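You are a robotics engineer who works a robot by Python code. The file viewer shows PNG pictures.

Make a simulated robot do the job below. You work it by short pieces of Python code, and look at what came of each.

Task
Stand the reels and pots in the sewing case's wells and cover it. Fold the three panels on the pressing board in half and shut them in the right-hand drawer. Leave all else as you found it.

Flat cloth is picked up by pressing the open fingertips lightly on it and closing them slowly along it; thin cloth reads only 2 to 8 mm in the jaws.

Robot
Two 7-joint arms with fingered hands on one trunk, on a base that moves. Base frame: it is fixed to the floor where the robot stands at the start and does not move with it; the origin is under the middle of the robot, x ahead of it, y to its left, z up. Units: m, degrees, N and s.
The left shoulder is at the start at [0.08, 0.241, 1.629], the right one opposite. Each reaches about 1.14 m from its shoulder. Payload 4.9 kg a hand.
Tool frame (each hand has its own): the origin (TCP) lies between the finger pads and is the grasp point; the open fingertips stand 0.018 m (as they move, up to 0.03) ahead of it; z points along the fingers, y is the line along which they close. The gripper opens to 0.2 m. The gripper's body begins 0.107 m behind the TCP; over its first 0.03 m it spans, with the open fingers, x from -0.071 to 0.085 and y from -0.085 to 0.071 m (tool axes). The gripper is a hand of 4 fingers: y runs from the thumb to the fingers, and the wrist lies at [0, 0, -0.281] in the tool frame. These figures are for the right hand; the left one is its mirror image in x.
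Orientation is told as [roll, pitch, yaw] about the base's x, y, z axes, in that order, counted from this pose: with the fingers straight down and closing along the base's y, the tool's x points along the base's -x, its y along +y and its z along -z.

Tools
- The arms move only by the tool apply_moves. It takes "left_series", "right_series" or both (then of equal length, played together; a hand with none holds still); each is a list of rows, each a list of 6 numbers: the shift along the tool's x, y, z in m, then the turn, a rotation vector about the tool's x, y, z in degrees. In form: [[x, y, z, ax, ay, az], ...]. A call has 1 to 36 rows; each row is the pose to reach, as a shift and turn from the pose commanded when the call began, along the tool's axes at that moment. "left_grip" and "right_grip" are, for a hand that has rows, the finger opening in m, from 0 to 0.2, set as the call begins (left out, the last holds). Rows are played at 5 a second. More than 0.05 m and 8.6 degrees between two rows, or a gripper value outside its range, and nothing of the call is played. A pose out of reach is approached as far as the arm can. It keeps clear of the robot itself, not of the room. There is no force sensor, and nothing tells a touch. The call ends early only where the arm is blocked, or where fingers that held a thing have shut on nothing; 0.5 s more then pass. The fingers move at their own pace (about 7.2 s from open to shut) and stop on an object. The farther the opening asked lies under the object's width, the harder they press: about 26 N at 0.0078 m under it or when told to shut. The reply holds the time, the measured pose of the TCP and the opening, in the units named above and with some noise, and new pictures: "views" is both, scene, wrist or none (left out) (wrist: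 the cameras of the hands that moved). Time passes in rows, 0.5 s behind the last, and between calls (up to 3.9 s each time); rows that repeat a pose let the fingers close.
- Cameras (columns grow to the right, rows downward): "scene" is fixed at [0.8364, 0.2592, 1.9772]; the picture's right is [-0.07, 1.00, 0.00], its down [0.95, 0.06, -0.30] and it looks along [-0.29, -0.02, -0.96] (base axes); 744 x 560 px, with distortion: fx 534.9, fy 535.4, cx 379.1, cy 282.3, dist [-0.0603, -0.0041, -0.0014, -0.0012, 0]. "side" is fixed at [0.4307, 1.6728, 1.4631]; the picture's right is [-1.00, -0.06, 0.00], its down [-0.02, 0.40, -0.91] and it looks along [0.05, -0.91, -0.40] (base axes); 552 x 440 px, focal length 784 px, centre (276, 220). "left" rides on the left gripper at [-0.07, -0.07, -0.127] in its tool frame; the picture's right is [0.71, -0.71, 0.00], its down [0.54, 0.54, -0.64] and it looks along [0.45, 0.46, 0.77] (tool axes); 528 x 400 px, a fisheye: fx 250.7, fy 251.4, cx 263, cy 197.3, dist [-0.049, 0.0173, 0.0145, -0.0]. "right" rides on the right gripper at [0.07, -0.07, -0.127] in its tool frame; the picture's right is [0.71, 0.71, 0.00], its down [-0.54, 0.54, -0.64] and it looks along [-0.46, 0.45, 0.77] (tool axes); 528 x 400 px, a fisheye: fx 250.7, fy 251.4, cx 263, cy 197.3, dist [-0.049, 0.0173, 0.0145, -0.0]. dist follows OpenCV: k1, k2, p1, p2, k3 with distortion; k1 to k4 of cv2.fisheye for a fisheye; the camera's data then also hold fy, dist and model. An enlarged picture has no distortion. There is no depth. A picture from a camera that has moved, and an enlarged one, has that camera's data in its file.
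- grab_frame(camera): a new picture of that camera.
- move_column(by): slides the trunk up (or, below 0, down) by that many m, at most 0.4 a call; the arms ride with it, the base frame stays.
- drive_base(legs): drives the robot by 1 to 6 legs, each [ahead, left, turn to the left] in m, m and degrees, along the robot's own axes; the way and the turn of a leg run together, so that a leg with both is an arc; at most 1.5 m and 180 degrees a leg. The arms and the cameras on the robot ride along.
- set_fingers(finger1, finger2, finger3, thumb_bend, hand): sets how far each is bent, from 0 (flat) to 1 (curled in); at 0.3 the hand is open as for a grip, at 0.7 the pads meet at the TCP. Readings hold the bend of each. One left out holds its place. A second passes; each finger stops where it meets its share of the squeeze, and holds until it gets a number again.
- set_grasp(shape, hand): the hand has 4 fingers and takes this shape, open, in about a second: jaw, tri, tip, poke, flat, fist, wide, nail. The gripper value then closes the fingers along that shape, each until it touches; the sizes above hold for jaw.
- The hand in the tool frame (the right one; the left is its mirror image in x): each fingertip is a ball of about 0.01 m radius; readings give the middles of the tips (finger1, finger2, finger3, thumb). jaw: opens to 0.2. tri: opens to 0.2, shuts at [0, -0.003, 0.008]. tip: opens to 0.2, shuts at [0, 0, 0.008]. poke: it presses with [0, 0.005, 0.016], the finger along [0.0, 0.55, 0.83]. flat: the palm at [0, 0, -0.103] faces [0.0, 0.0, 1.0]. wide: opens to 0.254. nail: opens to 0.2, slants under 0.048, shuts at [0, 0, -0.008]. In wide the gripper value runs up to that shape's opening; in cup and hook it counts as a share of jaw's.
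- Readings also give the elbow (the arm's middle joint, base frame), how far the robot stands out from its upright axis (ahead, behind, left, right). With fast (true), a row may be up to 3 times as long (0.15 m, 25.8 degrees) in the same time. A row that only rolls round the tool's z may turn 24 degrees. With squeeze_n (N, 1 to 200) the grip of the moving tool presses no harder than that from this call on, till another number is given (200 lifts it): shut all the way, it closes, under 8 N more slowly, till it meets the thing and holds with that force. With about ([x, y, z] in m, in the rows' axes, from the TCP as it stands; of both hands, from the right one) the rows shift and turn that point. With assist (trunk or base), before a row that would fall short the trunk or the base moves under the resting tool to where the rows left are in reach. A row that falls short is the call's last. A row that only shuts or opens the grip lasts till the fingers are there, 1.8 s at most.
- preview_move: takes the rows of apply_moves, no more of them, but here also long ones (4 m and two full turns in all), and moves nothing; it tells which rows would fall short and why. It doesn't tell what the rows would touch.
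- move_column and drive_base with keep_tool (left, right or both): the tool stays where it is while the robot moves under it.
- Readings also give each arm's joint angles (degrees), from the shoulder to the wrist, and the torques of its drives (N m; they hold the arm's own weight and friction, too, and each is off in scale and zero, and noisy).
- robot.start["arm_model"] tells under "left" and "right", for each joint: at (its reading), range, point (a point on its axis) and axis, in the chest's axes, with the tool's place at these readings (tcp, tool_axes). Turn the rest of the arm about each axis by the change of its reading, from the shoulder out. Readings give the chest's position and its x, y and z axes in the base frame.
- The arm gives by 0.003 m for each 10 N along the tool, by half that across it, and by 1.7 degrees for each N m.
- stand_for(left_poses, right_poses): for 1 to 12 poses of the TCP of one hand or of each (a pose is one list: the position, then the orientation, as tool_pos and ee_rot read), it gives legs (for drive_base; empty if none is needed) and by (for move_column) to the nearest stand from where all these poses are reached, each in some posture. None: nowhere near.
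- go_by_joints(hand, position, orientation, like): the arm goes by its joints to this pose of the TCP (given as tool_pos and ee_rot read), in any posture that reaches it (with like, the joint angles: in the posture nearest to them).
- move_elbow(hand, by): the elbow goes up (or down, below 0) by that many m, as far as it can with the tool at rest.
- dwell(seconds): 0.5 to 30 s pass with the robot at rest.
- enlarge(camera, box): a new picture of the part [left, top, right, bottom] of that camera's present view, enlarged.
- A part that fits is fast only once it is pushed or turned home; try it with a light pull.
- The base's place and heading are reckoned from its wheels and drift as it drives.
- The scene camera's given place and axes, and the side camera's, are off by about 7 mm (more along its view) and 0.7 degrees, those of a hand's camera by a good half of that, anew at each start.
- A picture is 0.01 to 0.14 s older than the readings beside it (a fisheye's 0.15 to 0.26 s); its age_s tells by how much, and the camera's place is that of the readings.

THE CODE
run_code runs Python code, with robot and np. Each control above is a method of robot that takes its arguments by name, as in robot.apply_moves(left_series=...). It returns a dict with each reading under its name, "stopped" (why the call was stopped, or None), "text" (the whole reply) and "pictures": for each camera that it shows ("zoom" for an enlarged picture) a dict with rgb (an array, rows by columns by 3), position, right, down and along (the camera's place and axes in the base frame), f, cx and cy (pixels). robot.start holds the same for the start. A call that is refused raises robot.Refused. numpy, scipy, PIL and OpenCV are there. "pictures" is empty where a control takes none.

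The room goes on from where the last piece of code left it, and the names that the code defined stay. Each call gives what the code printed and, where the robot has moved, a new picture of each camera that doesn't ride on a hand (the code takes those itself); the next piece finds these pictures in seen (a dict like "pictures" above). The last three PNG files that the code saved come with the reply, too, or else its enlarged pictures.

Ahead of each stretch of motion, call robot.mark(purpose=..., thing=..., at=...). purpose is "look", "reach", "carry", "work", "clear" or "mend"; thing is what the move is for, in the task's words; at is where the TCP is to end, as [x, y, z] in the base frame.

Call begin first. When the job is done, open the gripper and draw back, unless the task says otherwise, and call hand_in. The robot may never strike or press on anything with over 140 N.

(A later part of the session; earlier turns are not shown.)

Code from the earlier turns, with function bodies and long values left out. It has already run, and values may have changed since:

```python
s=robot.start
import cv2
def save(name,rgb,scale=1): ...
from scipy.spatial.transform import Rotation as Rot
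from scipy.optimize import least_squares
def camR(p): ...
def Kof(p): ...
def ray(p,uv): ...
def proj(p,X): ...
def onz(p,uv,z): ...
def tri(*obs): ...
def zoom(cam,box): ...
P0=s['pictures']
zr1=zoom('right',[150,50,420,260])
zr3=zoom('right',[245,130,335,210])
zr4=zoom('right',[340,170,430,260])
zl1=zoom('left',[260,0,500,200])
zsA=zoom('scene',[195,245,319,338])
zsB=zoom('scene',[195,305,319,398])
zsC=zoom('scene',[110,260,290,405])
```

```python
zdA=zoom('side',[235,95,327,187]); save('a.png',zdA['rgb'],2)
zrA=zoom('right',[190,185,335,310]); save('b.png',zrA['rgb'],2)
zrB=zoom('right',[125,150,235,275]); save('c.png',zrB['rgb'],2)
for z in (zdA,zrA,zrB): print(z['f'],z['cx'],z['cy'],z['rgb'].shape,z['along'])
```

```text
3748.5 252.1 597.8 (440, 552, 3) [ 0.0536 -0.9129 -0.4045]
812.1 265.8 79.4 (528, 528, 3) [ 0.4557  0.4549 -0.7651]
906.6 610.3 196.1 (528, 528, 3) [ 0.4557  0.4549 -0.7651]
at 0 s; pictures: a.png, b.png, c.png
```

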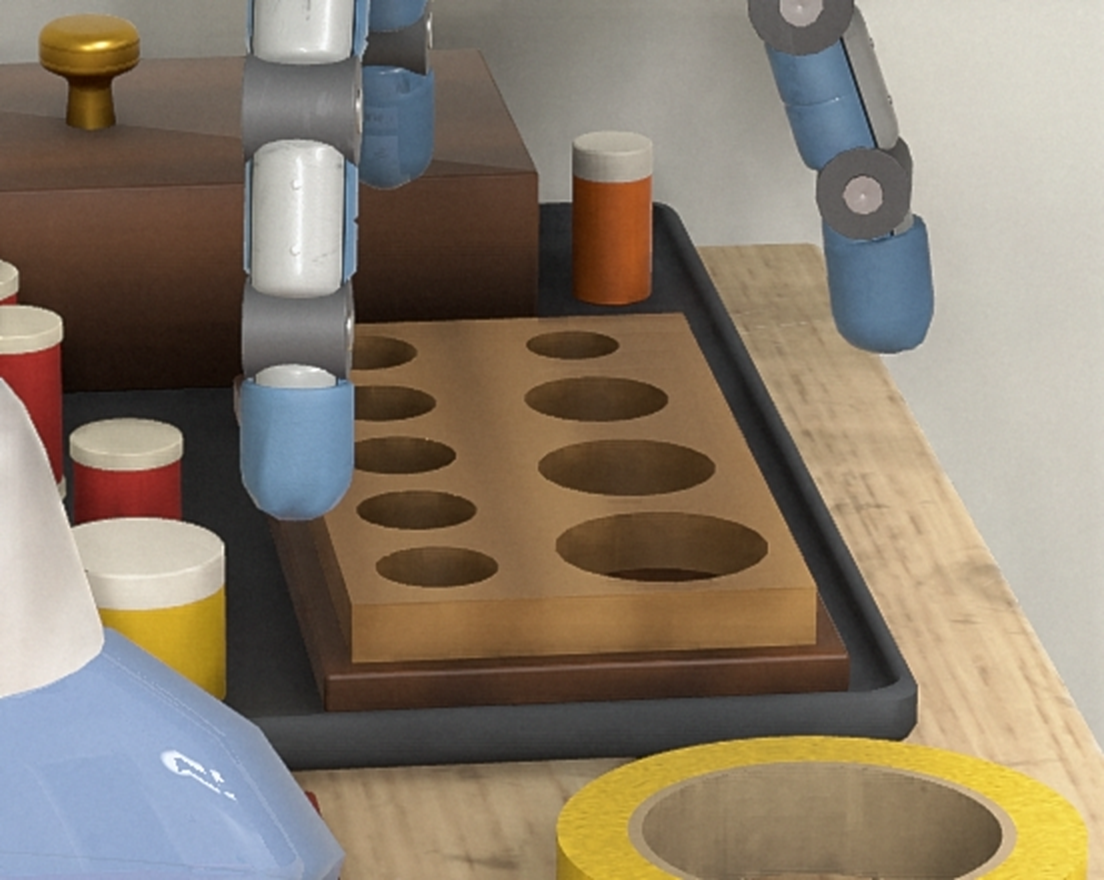

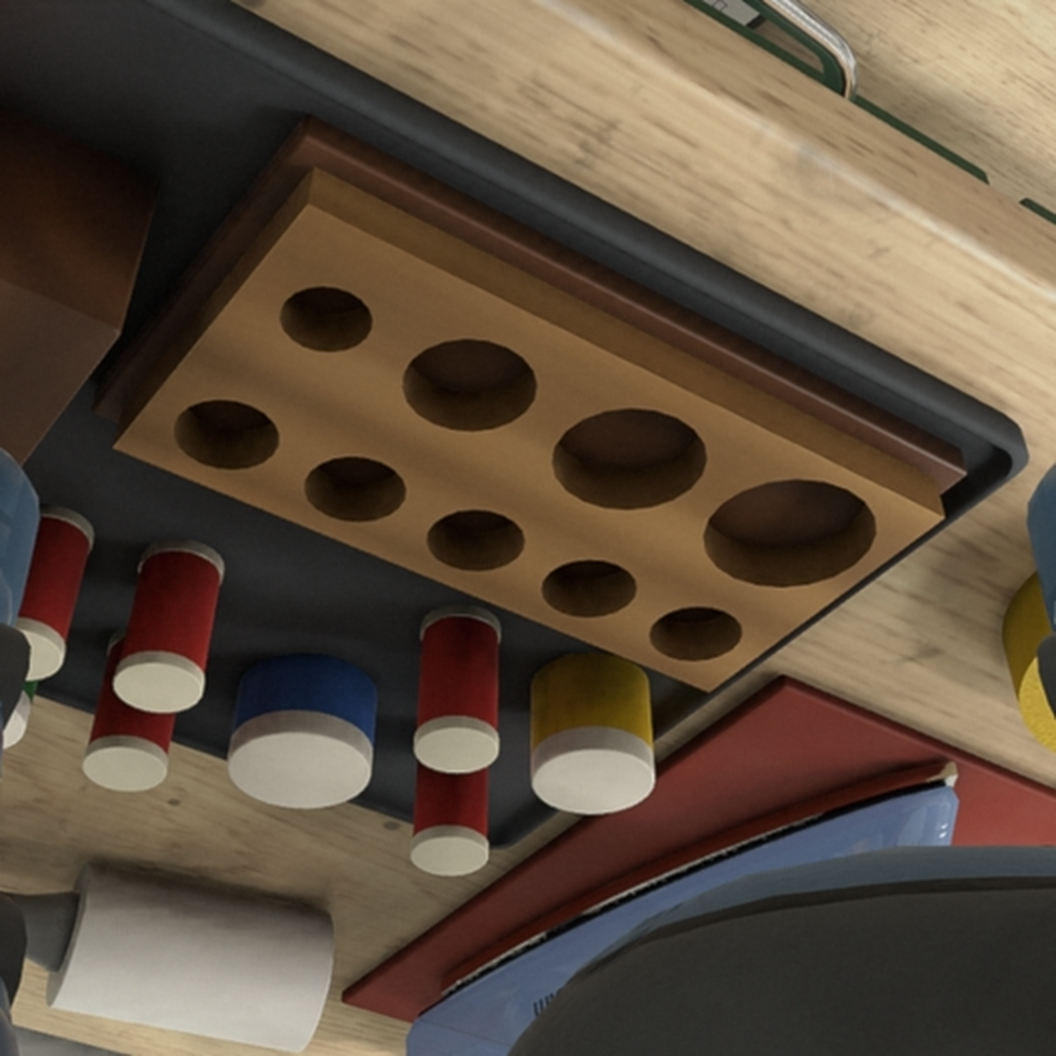

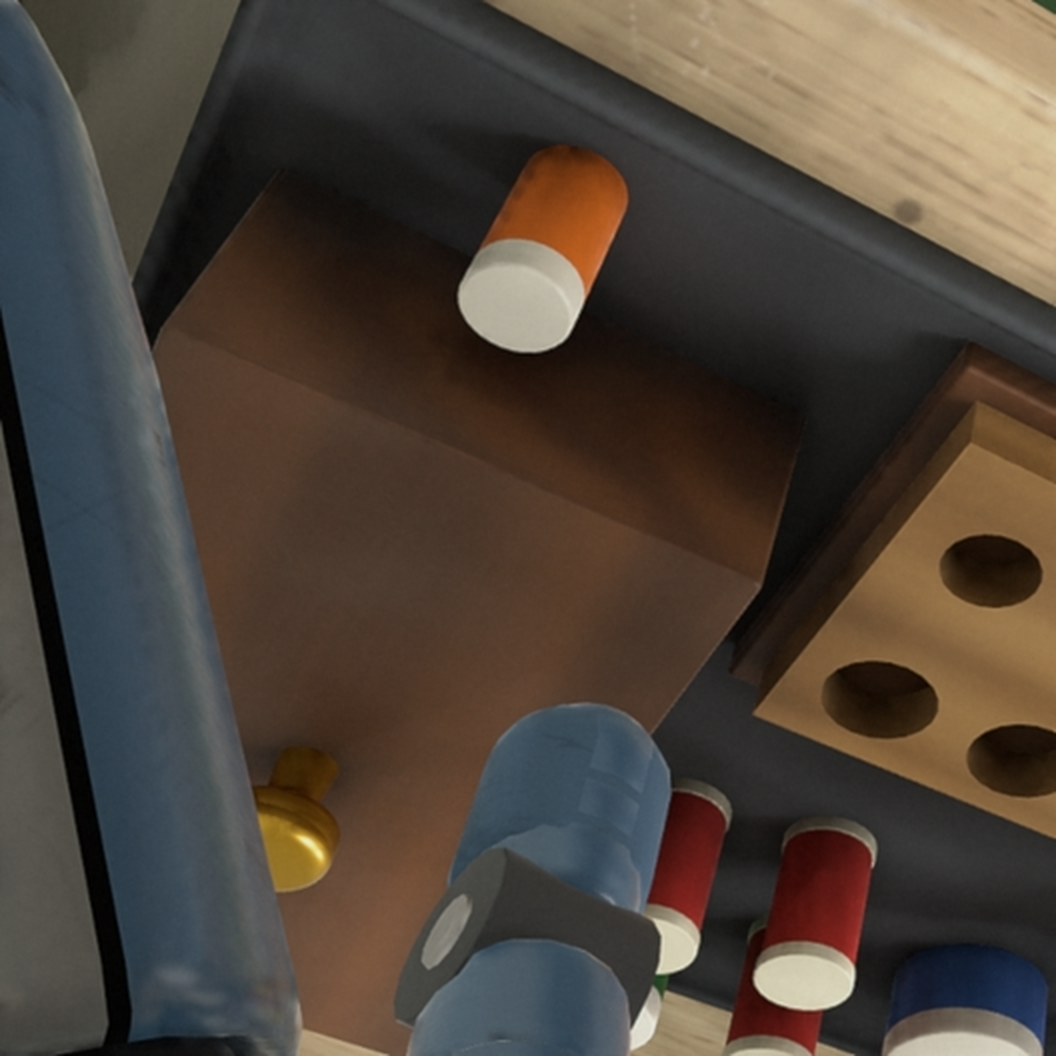

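```python
H=lambda d:{k:(v[0]/2,v[1]/2) for k,v in d.items()}
OBS=[
('scene',zsA,H(dict(V1=(239,459),V2=(480,431),V3=(771,398),V4=(1087,362),W1=(249,744),W2=(476,717),W3=(703,691),W4=(930,664),W5=(1155,638),Bnr=(105,311),Bnl=(1247,181),Bfr=(121,879)))),
('scene',zsB,H(dict(R1=(162,554),R2=(402,480),R3=(480,741),R4=(925,295),R5=(1143,591),Y=(1245,280),B=(829,669),G=(205,836)))),
('scene',zsC,H(dict(O=(426,116),Cnr=(217,226),Cnl=(655,173),Cfl=(673,977),Cfr=(209,1034),K=(403,572)))),
('side',zdA,H(dict(V1=(573,345),V2=(596,399),V3=(627,467),V4=(662,547),W4=(416,509),W5=(437,566),Bnr=(682,313),Bnl=(817,588),Bfl=(352,603),O=(612,141),R4=(127,436),Cnl=(537,171),Cnr=(482,51),K=(89,28)))),
('right',zrA,H(dict(V1=(326,319),V2=(469,385),V3=(629,458),V4=(790,532),W1=(227,434),W2=(355,489),W3=(475,540),W4=(589,588),W5=(695,634),Bnr=(308,205),Bnl=(944,516),Bfr=(114,447),Bfl=(709,692),R2=(158,688),R3=(125,769),R4=(456,750),R5=(450,855),B=(300,771),Y=(592,781),Cnl=(120,331)))),
('right',zrB,H(dict(O=(516,305),Cnl=(760,585),Cnr=(163,329),R1=(660,948)))),
('left',zl1,H(dict(W5=(279,668),W4=(380,547),W3=(510,391),W2=(683,181),V3=(531,582),V2=(727,386),V1=(954,162),Bfl=(187,689),Y=(131,552),R4=(289,320),R5=(44,292)))),
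]
names=sorted({k for _,_,d in OBS for k in d})
for n in names:
    o=[(p,d[n]) for _,p,d in OBS if n in d]
    if len(o)>1: print(n,*tri(*o))
```

```text
B [0.6842 0.0169 0.9019] [0.0018, 0.0018]
Bfl [0.5611 0.0842 0.9002] [0.0044, 0.0031, 0.0042]
Bfr [ 0.6027 -0.1181  0.8944] [0.003, 0.003]
Bnl [0.4586 0.0609 0.899 ] [0.0052, 0.0049, 0.0007]
Bnr [ 0.4959 -0.1388  0.9005] [0.0065, 0.0049, 0.0033]
Cnl [ 0.5324 -0.158   0.929 ] [0.0071, 0.0059, 0.0032, 0.0029]
Cnr [ 0.555  -0.2716  0.9296] [0.0072, 0.0063, 0.0049]
K [ 0.6518 -0.1928  0.9588] [0.0053, 0.0053]
O [ 0.5173 -0.2277  0.9178] [0.0071, 0.0058, 0.005]
R1 [ 0.6734 -0.0931  0.9149] [0.0039, 0.0039]
R2 [ 0.659  -0.0562  0.9149] [0.0021, 0.0021]
R3 [ 0.7021 -0.0366  0.9154] [0.0019, 0.0019]
R4 [0.6178 0.0279 0.9192] [0.0055, 0.0053, 0.0019, 0.0039]
R5 [0.6675 0.071  0.9153] [0.0035, 0.0012, 0.0036]
V1 [ 0.5214 -0.1096  0.899 ] [0.0066, 0.0059, 0.0019, 0.0042]
V2 [ 0.5139 -0.0678  0.8989] [0.006, 0.0057, 0.0018, 0.0039]
V3 [ 0.5045 -0.0173  0.8988] [0.0058, 0.0057, 0.0017, 0.0035]
V4 [0.4942 0.0363 0.8992] [0.0056, 0.0047, 0.0017]
W1 [ 0.5769 -0.0999  0.8944] [0.0029, 0.0029]
W2 [ 0.5674 -0.0606  0.8953] [0.0045, 0.0013, 0.0036]
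W3 [ 0.5602 -0.0215  0.8956] [0.0044, 0.0008, 0.0038]
W4 [0.5518 0.0173 0.8994] [0.0055, 0.0052, 0.0019, 0.0037]
W5 [0.5448 0.0562 0.8996] [0.0053, 0.0052, 0.0017, 0.0035]
Y [0.6122 0.0812 0.9079] [0.003, 0.0004, 0.0029]
at 0 s; pictures: none, as the robot has not moved
```

```python
CAMS=['scene','side','left','right']
CAL={c:np.zeros(6) for c in CAMS}
def corr(p,c,e=None):
    e=CAL[c] if e is None else e
    R=camR(p); R2=R@Rot.from_rotvec(e[3:]).as_matrix()
    q=dict(p); q['position']=np.array(p['position'])+R@e[:3]; q['right'],q['down'],q['along']=R2.T
    return q
SIG={'scene':(0.006,0.7),'side':(0.006,0.7),'left':(0.003,0.4),'right':(0.003,0.4)}
def bundle(OBS,groups=(),known={},verbose=True):
    names=sorted({k for _,_,d in OBS for k in d})
    X0={}
    for n in names:
        o=[(p,d[n]) for _,p,d in OBS if n in d]
        cs={tuple(np.round(p['position'],3)) for p,_ in o}
        if len(cs)>1: X0[n]=tri(*o)[0]
        elif n in known: X0[n]=np.array(known[n][0])
    names=list(X0); idx={n:i for i,n in enumerate(names)}
    def f(v):
        E={c:v[6*i:6*i+6] for i,c in enumerate(CAMS)}; X=v[24:].reshape(-1,3); r=[]
        for c,p,d in OBS:
            ns=[n for n in d if n in idx]
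            if not ns: continue
            q=corr(p,c,E[c]); Xs=X[[idx[n] for n in ns]]
            e=(proj(q,Xs).reshape(-1,2)-np.array([d[n] for n in ns]))/p['f']*np.linalg.norm(Xs-q['position'],axis=1)[:,None]
            r+=list((e/0.0005).ravel())
        for c in CAMS:
            r+=list(E[c][:3]/SIG[c][0])+list(E[c][3:]/np.radians(SIG[c][1]))
        for g in groups:
            z=X[[idx[n] for n in g if n in idx],2]; r+=list((z-z.mean())/0.0002)
        for n,(x,sg) in known.items():
            if n in idx: r+=list((X[idx[n]]-x)/sg)
        return np.array(r)
    v0=np.concatenate([CAL[c] for c in CAMS]+[X0[n] for n in names])
    sol=least_squares(f,v0,loss='soft_l1',f_scale=2,x_scale=0.001)
    for i,c in enumerate(CAMS): CAL[c]=sol.x[6*i:6*i+6]
    X={n:sol.x[24:].reshape(-1,3)[idx[n]] for n in names}
    if verbose:
        print('rms',np.sqrt(np.mean(sol.fun**2)))
        for c in CAMS: print(c,CAL[c][:3],np.degrees(CAL[c][3:]))
    return X
GR=[['V1','V2','V3','V4','W1','W2','W3','W4','W5','Bnr','Bnl','Bfr','Bfl'],['R1','R2','R3','R4','R5'],['Cnr','Cnl']]
X=bundle(OBS,GR)
for n in X: print(n,X[n])
sc=corr(P0['scene'],'scene')
for n,uv in dict(tnr=(273,515),tnl=(1339,396),tfr=(273,1087),tfl=(1487,920)).items(): print(n,onz(sc,np.array(uv)/2,0.865))
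```

```text
rms 0.6115944645319016
scene [0.0014 0.0017 0.0036] [0.3199 0.2078 0.227 ]
side [-0.0054 -0.0008  0.0004] [-0.3853  0.1431 -0.262 ]
left [0.0001 0.0004 0.0013] [-0.1372 -0.0498 -0.3853]
right [-0.0003  0.0002 -0.0019] [ 0.4087  0.4135 -0.2057]
B [0.6787 0.0198 0.8993]
Bfl [0.5608 0.088  0.8928]
Bfr [ 0.597  -0.1154  0.8929]
Bnl [0.456  0.0666 0.8928]
Bnr [ 0.4937 -0.135   0.8929]
Cnl [ 0.5312 -0.1546  0.9224]
Cnr [ 0.553  -0.2689  0.9224]
K [ 0.6483 -0.1903  0.9477]
O [ 0.5153 -0.2247  0.9102]
R1 [ 0.6678 -0.0905  0.913 ]
R2 [ 0.6534 -0.0534  0.913 ]
R3 [ 0.6964 -0.0338  0.913 ]
R4 [0.616  0.0313 0.9129]
R5 [0.664  0.0739 0.913 ]
V1 [ 0.5195 -0.1067  0.8928]
V2 [ 0.5121 -0.065   0.8928]
V3 [ 0.5024 -0.0144  0.8928]
V4 [0.4918 0.0418 0.8928]
W1 [ 0.5715 -0.0971  0.8929]
W2 [ 0.5643 -0.058   0.8929]
W3 [ 0.5568 -0.0189  0.8929]
W4 [0.5496 0.0205 0.8929]
W5 [0.5424 0.0598 0.8929]
Y [0.609 0.084 0.905]
tnr [ 0.4641 -0.3014  0.865 ]
tnl [0.2395 0.9081 0.865 ]
tfr [ 1.0449 -0.1926  0.865 ]
tfl [0.8225 1.0105 0.865 ]
at 0 s; pictures: none, as the robot has not moved
```

```python
TH=np.radians(10.55); U=np.array([np.cos(TH),np.sin(TH),0]); V=np.array([-np.sin(TH),np.cos(TH),0]); Z=np.array([0,0,1.])
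T=lambda X:np.array([np.dot(X,U),np.dot(X,V),X[2]])
Ti=lambda t:t[0]*U+t[1]*V+t[2]*Z
for n in X: print(n,T(X[n]))
rc=corr(P0['right'],'right'); sd=corr(P0['side'],'side'); lc=corr(P0['left'],'left')
print('skirt floor',[T(onz(sc,np.array(uv)/2,0)) for uv in [(426,490),(424,300),(419,50)]])
print('skirt floor r',[T(onz(corr(zr1,'right'),uv,0)) for uv in [(181,3),(120,135)]])
print('table corner',T(tri((corr(zsC,'scene'),(250/2,0)),(corr(zdA,'side'),(818/2,244/2)))[0]),T(tri((sc,(273/2,515/2)),(corr(zdA,'side'),(818/2,244/2)))[0]))
def Rof(rpy): return Rot.from_euler('xyz',rpy,degrees=True).as_matrix()@np.diag([-1.,1,-1])
r=robot.preview_move(left_series=[[0,-0.3,0,0,0,0]])
print(r)
za=zoom('scene',[420,20,744,260]); save('a.png',za['rgb'],2)
zb=zoom('scene',[390,190,744,460]); save('b.png',zb['rgb'],2)
zc=zoom('side',[60,180,552,440]); save('c.png',zc['rgb'],2)
```

```text
B [ 0.6708 -0.1048  0.8993]
Bfl [ 0.5674 -0.0162  0.8928]
Bfr [ 0.5658 -0.2227  0.8929]
Bnl [ 0.4605 -0.018   0.8928]
Bnr [ 0.4606 -0.2231  0.8929]
Cnl [ 0.4939 -0.2493  0.9224]
Cnr [ 0.4944 -0.3656  0.9224]
K [ 0.6025 -0.3057  0.9477]
O [ 0.4654 -0.3153  0.9102]
R1 [ 0.64   -0.2112  0.913 ]
R2 [ 0.6325 -0.1722  0.913 ]
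R3 [ 0.6784 -0.1607  0.913 ]
R4 [ 0.6113 -0.082   0.9129]
R5 [ 0.6663 -0.0489  0.913 ]
V1 [ 0.4912 -0.2     0.8928]
V2 [ 0.4915 -0.1577  0.8928]
V3 [ 0.4913 -0.1061  0.8928]
V4 [ 0.4911 -0.049   0.8928]
W1 [ 0.544  -0.2001  0.8929]
W2 [ 0.5441 -0.1604  0.8929]
W3 [ 0.5439 -0.1205  0.8929]
W4 [ 0.5441 -0.0805  0.8929]
W5 [ 0.5442 -0.0406  0.8929]
Y [ 0.6141 -0.0289  0.905 ]
skirt floor [array([ 0.0194, -0.4526, -0.    ]), array([-0.4139, -0.4463,  0.    ]), array([-1.0878, -0.4468,  0.    ])]
skirt floor r [array([ 0.1818, -0.4279,  0.    ]), array([ 0.5033, -0.4269,  0.    ])]
table corner [ 0.4009 -0.3864  0.858 ] [ 0.3989 -0.3835  0.8599]
{'stopped': None, 'text': 'every row is in reach\nleft fingertips at the last pose, as now bent (base frame): [[0.663, -0.104, 0.999], [0.553, 0.006, 0.999], [0.443, -0.104, 1.0], [0.553, -0.214, 1.0]]', 'every row is in reach': '', 'left fingertips at the last pose, as now bent (base frame)': [[0.663, -0.104, 0.999], [0.553, 0.006, 0.999], [0.443, -0.104, 1.0], [0.553, -0.214, 1.0]], 'pictures': {}}
at 0 s; pictures: scene, side, a.png, b.png, c.png
```

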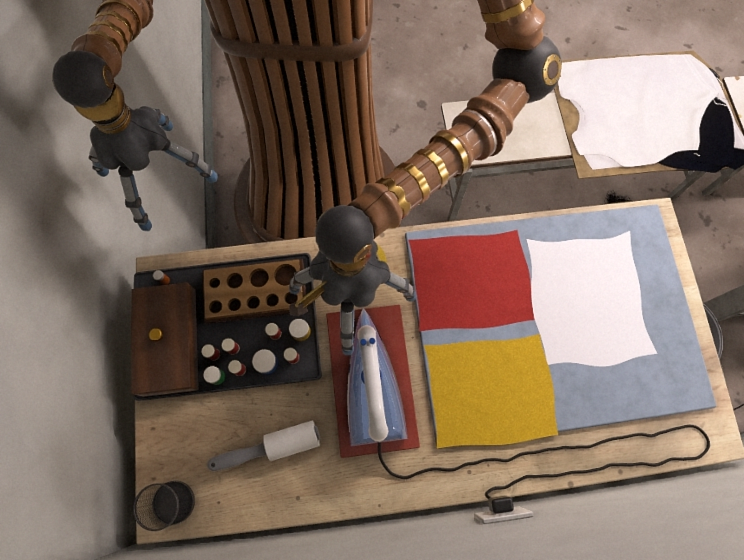

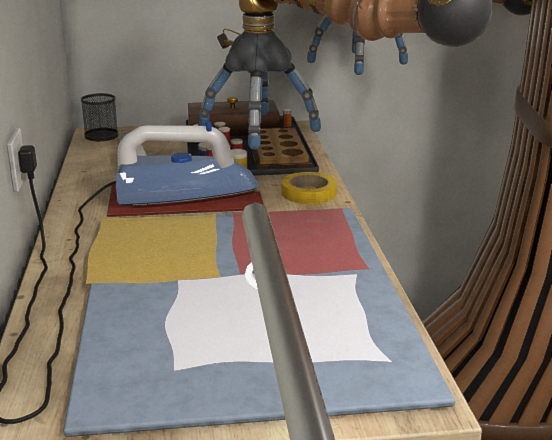

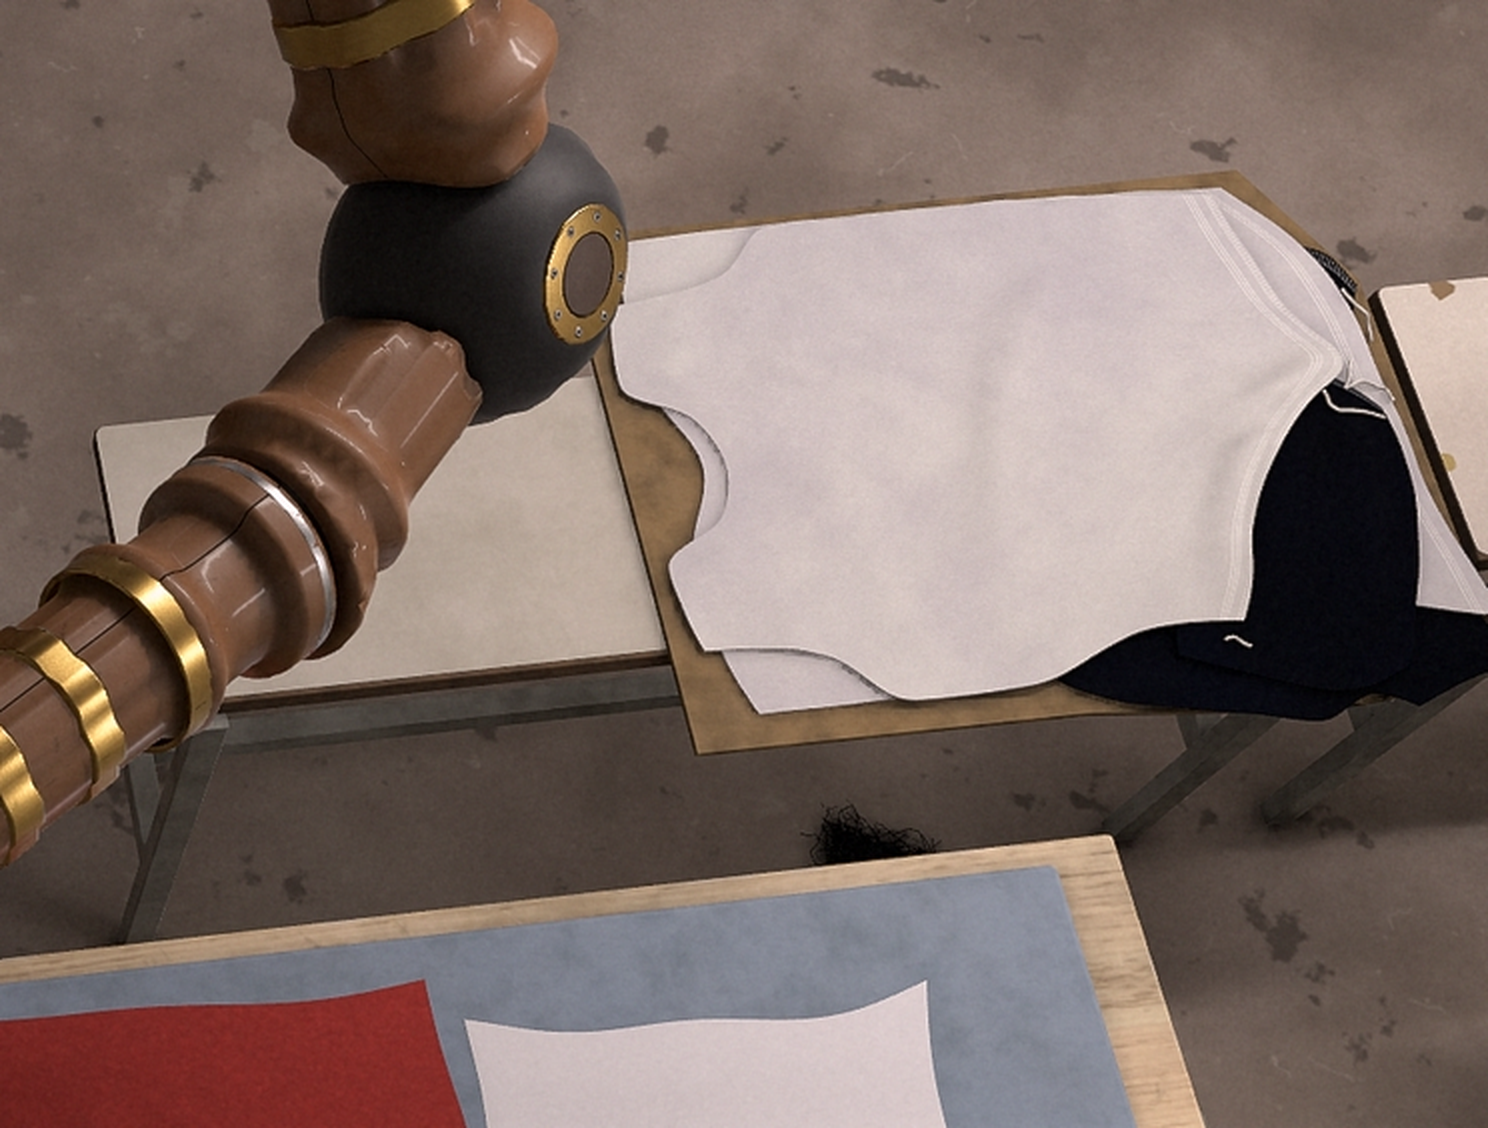

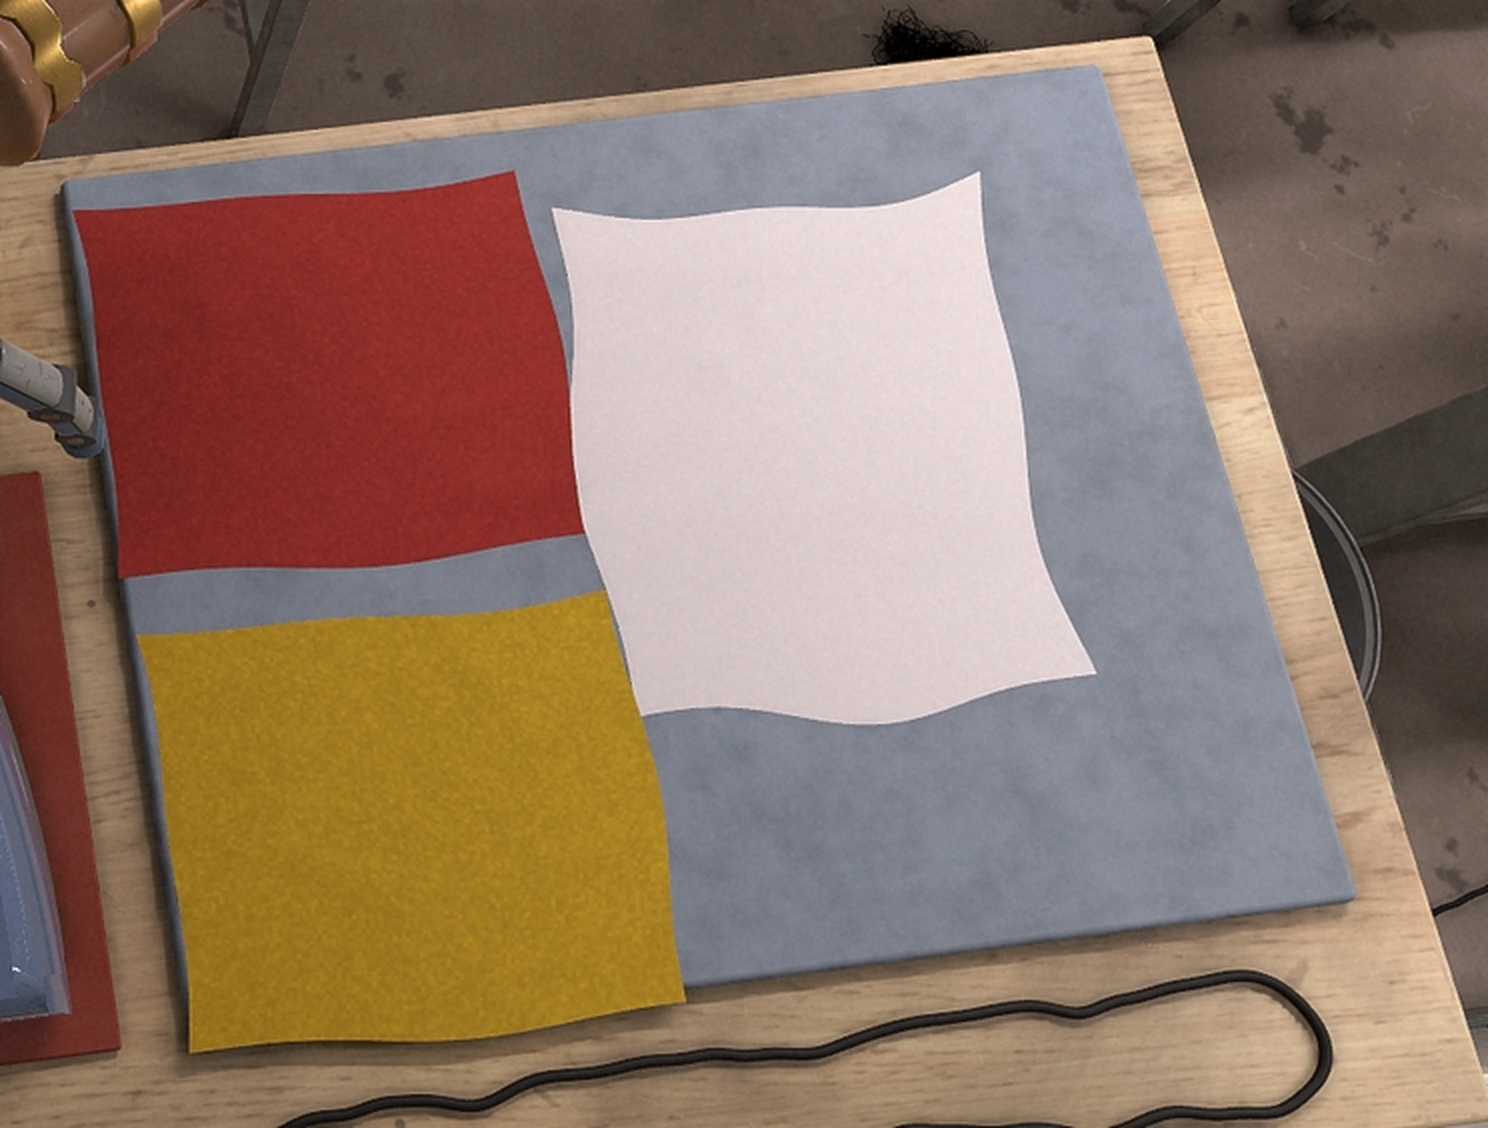

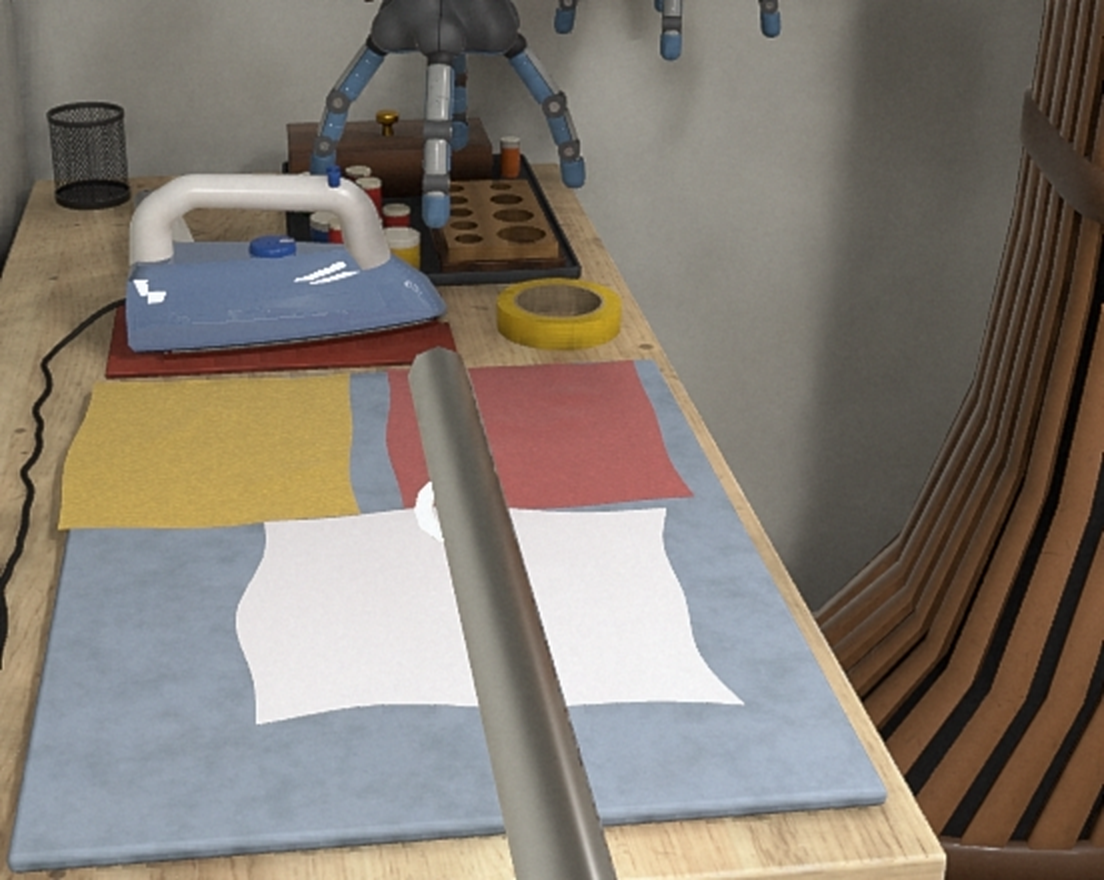

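```python
OBS+=[('scene',zb,H(dict(rnr=(74,210),rnl=(515,171),rfr=(120,578),wnr=(552,208),wnl=(980,171),wfl=(1097,673),ynr=(137,634),yfr=(190,1053),yfl=(686,1002),ynl=(606,590),pnl=(1100,66),pfl=(1353,897),pnr=(63,183),tnl=(1152,37)))),
('side',zc,H(dict(rnr=(634,362),rnl=(693,496),rfr=(388,372),wnr=(666,508),wnl=(744,704),wfl=(257,724),ynr=(350,374),yfr=(94,382),yfl=(58,529),ynl=(360,515),pnl=(884,795),pfl=(11,861),pnr=(654,361),tnl=(943,853)))),
('left',P0['left'],H(dict(rnr=(577,464),rfr=(332,335),rnl=(434,583),ynr=(291,320),pnr=(598,465))))]
GR+=[['rnr','rnl','rfr','wnr','wnl','wfl','ynr','ynl']]
X=bundle(OBS,GR)
for n in X: print(n,T(X[n]))
sc=corr(P0['scene'],'scene'); zac=corr(za,'scene')
print('bench legs on floor',[T(onz(zac,np.array(uv)/2,0)) for uv in [(1270,825),(1110,835),(135,945)]])
for z in (0.45,0.6,0.7): print('bench top',z,[T(onz(zac,np.array(uv)/2,z)) for uv in [(95,430),(225,712),(697,755),(1236,171)]])
# sizes
def dia(p,c,uv1,uv2,z): q=corr(p,c); return np.linalg.norm(onz(q,np.array(uv1)/2,z)-onz(q,np.array(uv2)/2,z))
for n,a,b in [('V1',(174,459),(305,459)),('V2',(382,431),(579,431)),('V3',(653,398),(889,398)),('W3',(624,691),(784,691)),('V4',(1087,232),(1087,491))]: print(n,dia(zsA,'scene',a,b,X['W1'][2]))
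for n,a,b in [('R4',(848,295),(1001,295)),('Y',(1129,280),(1360,280)),('B',(691,669),(967,669)),('G',(105,836),(306,836))]: print(n,dia(zsB,'scene',a,b,X.get(n,X['O'])[2]))
print('O',dia(zsC,'scene',(387,116),(465,116),X['O'][2]))
```

```text
rms 0.7828352232481208
scene [ 0.0014 -0.0029  0.0005] [0.1031 0.2525 0.3172]
side [-0.0037  0.0029  0.0047] [-0.2327  0.0896 -0.0947]
left [-0.0011 -0.001   0.0015] [-0.394   0.2729 -0.0263]
right [ 0.0002  0.001  -0.0031] [ 0.4839  0.4219 -0.1363]
B [ 0.6705 -0.1047  0.8998]
Bfl [ 0.567  -0.0162  0.8936]
Bfr [ 0.5652 -0.2227  0.8937]
Bnl [ 0.4602 -0.0173  0.8936]
Bnr [ 0.4601 -0.2228  0.8937]
Cnl [ 0.4932 -0.2491  0.9234]
Cnr [ 0.4936 -0.3655  0.9234]
K [ 0.6016 -0.3059  0.9489]
O [ 0.4647 -0.3151  0.9113]
R1 [ 0.6394 -0.2113  0.9136]
R2 [ 0.632  -0.1722  0.9136]
R3 [ 0.6779 -0.1608  0.9137]
R4 [ 0.6108 -0.0817  0.9136]
R5 [ 0.6656 -0.0487  0.9137]
V1 [ 0.4905 -0.1998  0.8937]
V2 [ 0.4909 -0.1575  0.8937]
V3 [ 0.4908 -0.106   0.8936]
V4 [ 0.4908 -0.0484  0.8936]
W1 [ 0.5435 -0.1999  0.8936]
W2 [ 0.5436 -0.16    0.8937]
W3 [ 0.5434 -0.1202  0.8937]
W4 [ 0.5436 -0.0803  0.8937]
W5 [ 0.5438 -0.0404  0.8937]
Y [ 0.6137 -0.0288  0.9057]
pfl [0.8812 0.8142 0.8682]
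pnl [0.4185 0.8165 0.8683]
pnr [0.4177 0.2222 0.8695]
rfr [0.6432 0.221  0.8726]
rnl [0.442  0.472  0.8728]
rnr [0.4357 0.2266 0.8727]
tnl [0.4003 0.857  0.8597]
wfl [0.7552 0.7152 0.8728]
wnl [0.474  0.7295 0.8727]
wnr [0.4664 0.4881 0.8728]
yfl [0.8892 0.4671 0.8733]
yfr [0.8827 0.2198 0.8748]
ynl [0.6812 0.472  0.8728]
ynr [0.6739 0.2252 0.8728]
bench legs on floor [array([0.0486, 1.5882, 0.    ]), array([0.0402, 1.435 , 0.    ]), array([0.0386, 0.5039, 0.    ])]
bench top 0.45 [array([-0.2028,  0.4527,  0.45  ]), array([0.0503, 0.5096, 0.45  ]), array([0.1279, 0.8485, 0.45  ]), array([-0.3315,  1.4023,  0.45  ])]
bench top 0.6 [array([-0.0977,  0.4184,  0.6   ]), array([0.1305, 0.4697, 0.6   ]), array([0.2004, 0.7753, 0.6   ]), array([-0.2138,  1.2747,  0.6   ])]
bench top 0.7 [array([-0.0277,  0.3956,  0.7   ]), array([0.1839, 0.4431, 0.7   ]), array([0.2488, 0.7265, 0.7   ]), array([-0.1354,  1.1897,  0.7   ])]
V1 0.023347689107923935
V2 0.03516588989412238
V3 0.04220615894096138
W3 0.028207464275969305
V4 0.04891859157279233
R4 0.026185776946611405
Y 0.03986883494718961
B 0.047005069127016616
G 0.03358880924953436
O 0.021340884550235268
at 0 s; pictures: none, as the robot has not moved
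```

```python
g=robot.grab_frame(camera='right'); print([k for k in g.keys()]); print(g['text'])
from scipy.spatial.transform import Slerp
LAST=dict(s)
CMD={h:(np.array(s[h+'_tool_pos']),Rof(s[h+'_ee_rot'])) for h in ('left','right')}
CMD['left']=(CMD['left'][0],Rof([0,0,0])); CMD['right']=(CMD['right'][0],Rof([0,0,0]))
def RT(yaw=0,tu=0,tv=0):
    # fingers down, yaw counted from the table's axes, then tilts about the table's u and v axes
    return Rot.from_rotvec(np.radians(tv)*V).as_matrix()@Rot.from_rotvec(np.radians(tu)*U).as_matrix()@Rof([0,0,np.degrees(TH)+yaw])
def path(p0,R0,wps,step=0.04,rstep=7.5,blend=0.02,acc=0.014,end=None):
    # wps: list of (pos, R or None); rounded corners, eased speed; gives the rows' poses
    ps=[np.array(p0,float)];Rs=[R0]
    for w in wps:
        ps.append(np.array(w[0],float)); Rs.append(Rs[-1] if w[1] is None else w[1])
    L=[max(np.linalg.norm(ps[i+1]-ps[i]),np.degrees(Rot.from_matrix(Rs[i].T@Rs[i+1]).magnitude())/rstep*step,1e-6) for i in range(len(ps)-1)]
    S=np.concatenate([[0],np.cumsum(L)]); sl=Slerp(S,Rot.from_matrix(np.array(Rs))); P=np.array(ps)
    lin=lambda x:np.array([np.interp(x,S,P[:,k]) for k in range(3)])
    def pos(x):
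        for i in range(1,len(S)-1):
            b=min(blend,L[i-1]/2,L[i]/2)
            if abs(x-S[i])<b:
                t=(x-S[i]+b)/(2*b); return (1-t)**2*lin(S[i]-b)+2*t*(1-t)*P[i]+t*t*lin(S[i]+b)
        return lin(x)
    xs=np.linspace(0,S[-1],2001); xm=(xs[1:]+xs[:-1])/2
    v=np.minimum(step,np.minimum(np.sqrt(2*acc*xm),np.sqrt(2*(end or acc)*(S[-1]-xm))))
    for i in range(1,len(S)-1):
        a=P[i]-P[i-1];b=P[i+1]-P[i]
        if np.linalg.norm(a)>1e-5 and np.linalg.norm(b)>1e-5:
            c=a@b/np.linalg.norm(a)/np.linalg.norm(b)
            if c<0.7: v=np.minimum(v,np.sqrt(max(0.012,min(blend,L[i-1]/2,L[i]/2)*0.9)**2+2*acc*np.abs(xm-S[i])))
    t=np.concatenate([[0],np.cumsum(np.diff(xs)/v)]); n=max(1,int(np.ceil(t[-1])))
    xx=np.interp(np.arange(1,n+1)/n*t[-1],t,xs); xx[-1]=S[-1]
    return [(pos(x),sl(min(x,S[-1])).as_matrix()) for x in xx]
def rows(h,poses):
    p0,R0=CMD[h]
    return [[float(a) for a in np.concatenate([R0.T@(p-p0),np.degrees(Rot.from_matrix(R0.T@R).as_rotvec())])] for p,R in poses]
def show(r,hs=('left','right')):
    print('t',r['time_s'],'stopped',r['stopped'])
    for h in hs:
        p=np.array(r[h+'_tool_pos']); dR=np.degrees(Rot.from_matrix(Rof(r[h+'_ee_rot'])@CMD[h][1].T).as_rotvec())
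        print(' ',h,'T',T(p),'err mm',np.round(T(p-CMD[h][0])*1000,1),'deg',np.round(T(dR),1),'grip',r[h+'_grip_width'],'elbowT',T(np.array(r[h+'_elbow'])).round(3),'q',r[h+'_joint angles'])
def play(seq,grip={},quiet=False,**kw):
    global LAST
    n=max(len(v) for v in seq.values()); seq={h:list(v)+[v[-1]]*(n-len(v)) for h,v in seq.items()}
    for i in range(0,n,36):
        a={h+'_series':rows(h,v[i:i+36]) for h,v in seq.items()}
        if i==0: a.update({h+'_grip':float(w) for h,w in grip.items()})
        r=robot.apply_moves(**a,**kw); LAST=r
        for h,v in seq.items(): CMD[h]=v[i:i+36][-1]
        if r['stopped'] or 'short' in r['text']:
            print('!!',r['text'])
            show(r,list(seq))
            for h in seq: CMD[h]=(np.array(r[h+'_tool_pos']),Rof(r[h+'_ee_rot']))
            raise RuntimeError('stopped')
    if not quiet: show(r,list(seq))
    return r
def plan(h,wps,**k): return path(*CMD[h],[(Ti(w[0]),w[1]) for w in wps],**k)
def prev(h,poses):
    idx=np.unique(np.linspace(0,len(poses)-1,min(36,len(poses))).round().astype(int))
    return robot.preview_move(**{h+'_series':rows(h,[poses[i] for i in idx])})['text']
def mark(purpose,thing,t): robot.mark(purpose=purpose,thing=thing,at=[float(a) for a in Ti(t)])
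RJ=RT(-45)
q=plan('right',[((0.4647,-0.3151,0.965),RJ)])
print(len(q),prev('right',q))
for t in [(0.6656,-0.0487,0.91),(0.69,-0.2,0.91),(0.49,-0.05,0.91)]:
    print(prev('right',plan('right',[(t,RJ)])))
```

```text
['stopped', 'text', 'taken', 'pictures']
taken
8 every row is in reach
right fingertips at the last pose, as now bent (base frame): [[0.424, -0.164, 0.958], [0.575, -0.135, 0.958], [0.603, -0.287, 0.958], [0.451, -0.316, 0.957]]
every row is in reach
right fingertips at the last pose, as now bent (base frame): [[0.573, 0.135, 0.903], [0.724, 0.163, 0.903], [0.752, 0.012, 0.903], [0.6, -0.017, 0.903]]
every row is in reach
right fingertips at the last pose, as now bent (base frame): [[0.624, -0.009, 0.903], [0.776, 0.019, 0.903], [0.804, -0.133, 0.903], [0.652, -0.162, 0.903]]
every row is in reach
right fingertips at the last pose, as now bent (base frame): [[0.4, 0.102, 0.903], [0.552, 0.13, 0.903], [0.58, -0.022, 0.903], [0.428, -0.051, 0.903]]
at 0 s; pictures: scene, side
```

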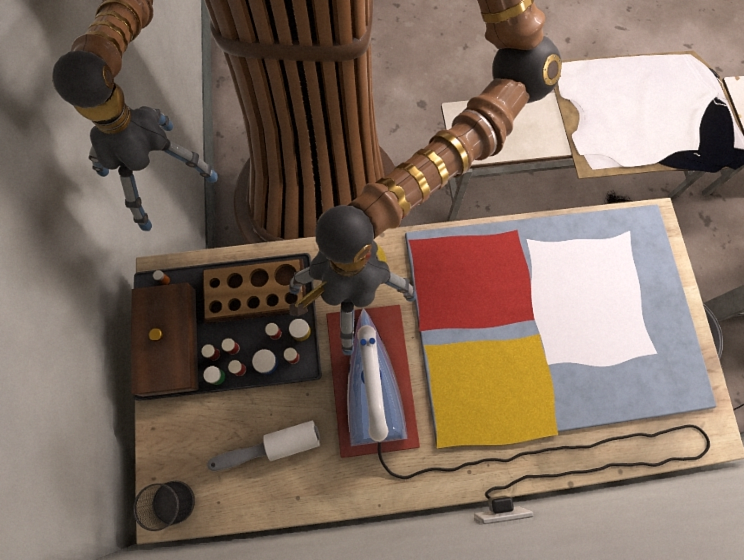

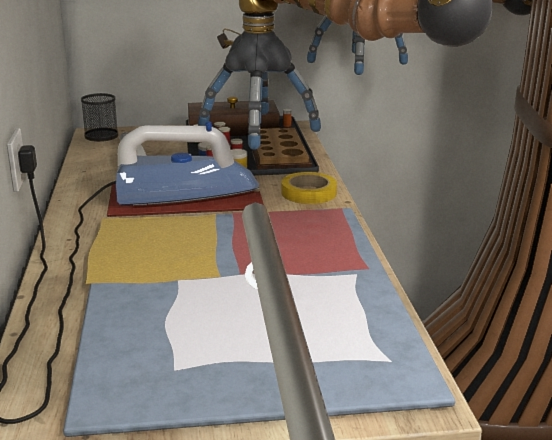

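```python
mark('reach','orange pot',(0.4647,-0.3151,0.909))
q=plan('right',[((0.44,-0.305,1.01),RJ),((0.4647,-0.3151,0.962),RJ)],step=0.009,acc=0.004,blend=0.04)
print(len(q))
r=play({'right':q},{'right':0.032})
print(r['text'])
g1=robot.grab_frame(camera='right')['pictures']['right']; save('a.png',g1['rgb'],2)
z1=zoom('right',[163,120,363,320]); save('b.png',z1['rgb'],2)
```

```text
25
t 6.1 stopped None
  right T [ 0.4634 -0.3157  0.9625] err mm [-1.3 -0.6  0.5] deg [ 0.  -0.1  0.1] grip 0.0328 elbowT [ 0.053 -0.256  1.181] q [-5.9, -2.9, 3.8, 107.5, 0.2, -104.2, -53.4]
time_s: 6.1
left_tool_pos: [0.5537, 0.1966, 1.0067]
left_ee_rot: [-0.1, 0.1, 0.0]
left_grip_width: 0.1999
left_shape: jaw
left_bend: [0.3, 0.3, 0.3, 0.3]
left_fingertips: [[-0.1094, 0.0003, 0.008], [-0.0007, 0.1095, 0.0085], [0.1103, -0.0005, 0.0082], [-0.0006, -0.1092, 0.008]]
left_joint angles: [64.0, 37.7, -99.8, 106.4, 37.4, -97.0, 133.7]
left_joint torques: [-0.34, 9.05, 9.5, 8.74, -0.01, -0.09, -0.24]
left_elbow: [0.234, 0.464, 1.271]
right_tool_pos: [0.5134, -0.2255, 0.9625]
right_ee_rot: [0.1, -0.1, -34.4]
right_grip_width: 0.0328
right_shape: jaw
right_bend: [0.64, 0.64, 0.64, 0.63]
right_fingertips: [[0.0258, 0.0002, 0.0078], [-0.0002, 0.0253, 0.0083], [-0.0252, 0.0, 0.0078], [-0.0001, -0.0267, 0.0083]]
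right_joint angles: [-5.9, -2.9, 3.8, 107.5, 0.2, -104.2, -53.4]
right_joint torques: [0.43, 9.25, 0.81, 13.19, 0.09, -0.21, 0.05]
right_elbow: [0.099, -0.242, 1.181]
right joints allow a turn about the tool's z of: [220.0, -120.0]
trunk travel left (down, up): [-0.647, 0.193]
robot x, y, heading: [-0.0015, 0.0032, -0.2]
stands out: [0.67, 0.3, 0.56, 0.33]
chest position: [0.0049, 0.001, 1.6293]
chest axes: [[1.0, 0.0, -0.003], [0.0, 1.0, -0.0006], [0.003, 0.0006, 1.0]]
at 6 s; pictures: scene, side, a.png, b.png
```

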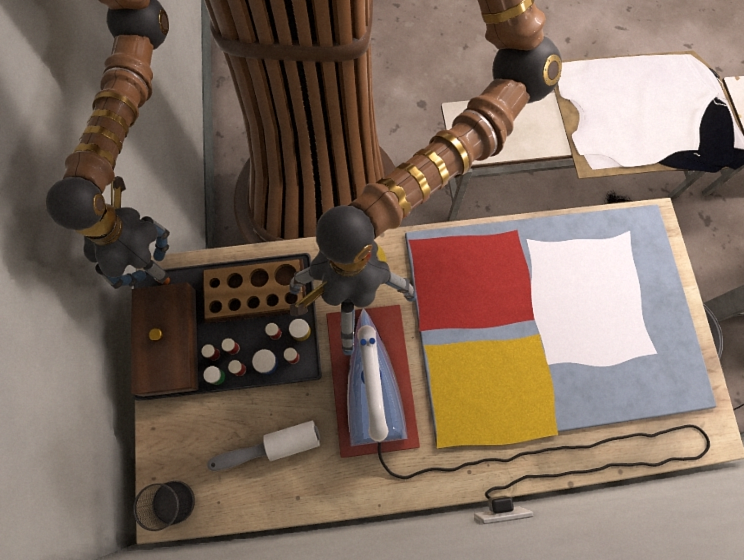

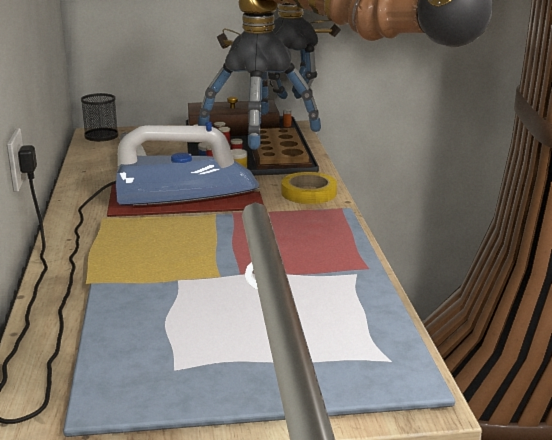

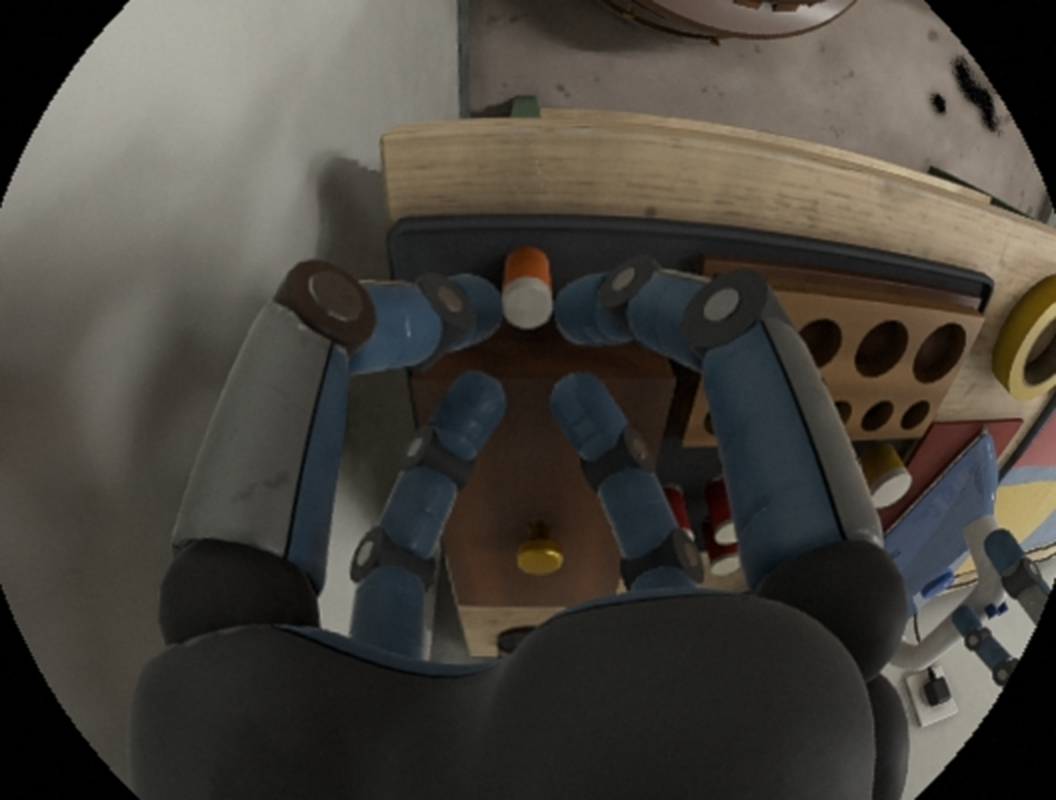

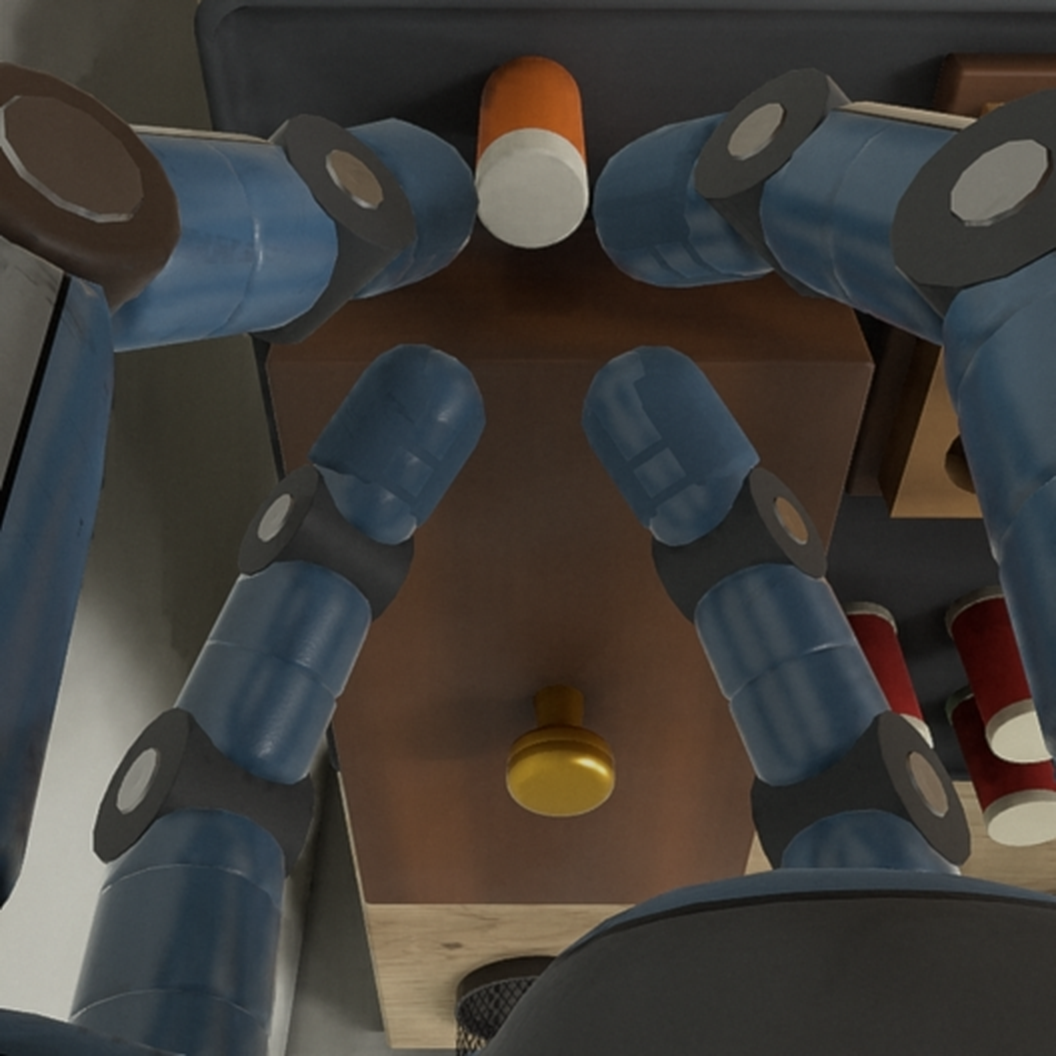

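```python
zd1=zoom('side',[245,45,337,137]); save('a.png',zd1['rgb'],2)
z1b=zoom('right',[330,110,510,270]); save('b.png',z1b['rgb'],2)
z1c=zoom('right',[218,120,308,210]); save('c.png',z1c['rgb'],2)
print(z1['position'],z1b['position'],z1c['position'],z1['along'],z1c['along'])
```

```text
[ 0.4158 -0.2442  1.0892] [ 0.4158 -0.2442  1.0892] [ 0.4158 -0.2442  1.0892] [ 0.6347  0.119  -0.7635] [ 0.6347  0.119  -0.7635]
at 6 s; pictures: a.png, b.png, c.png
```

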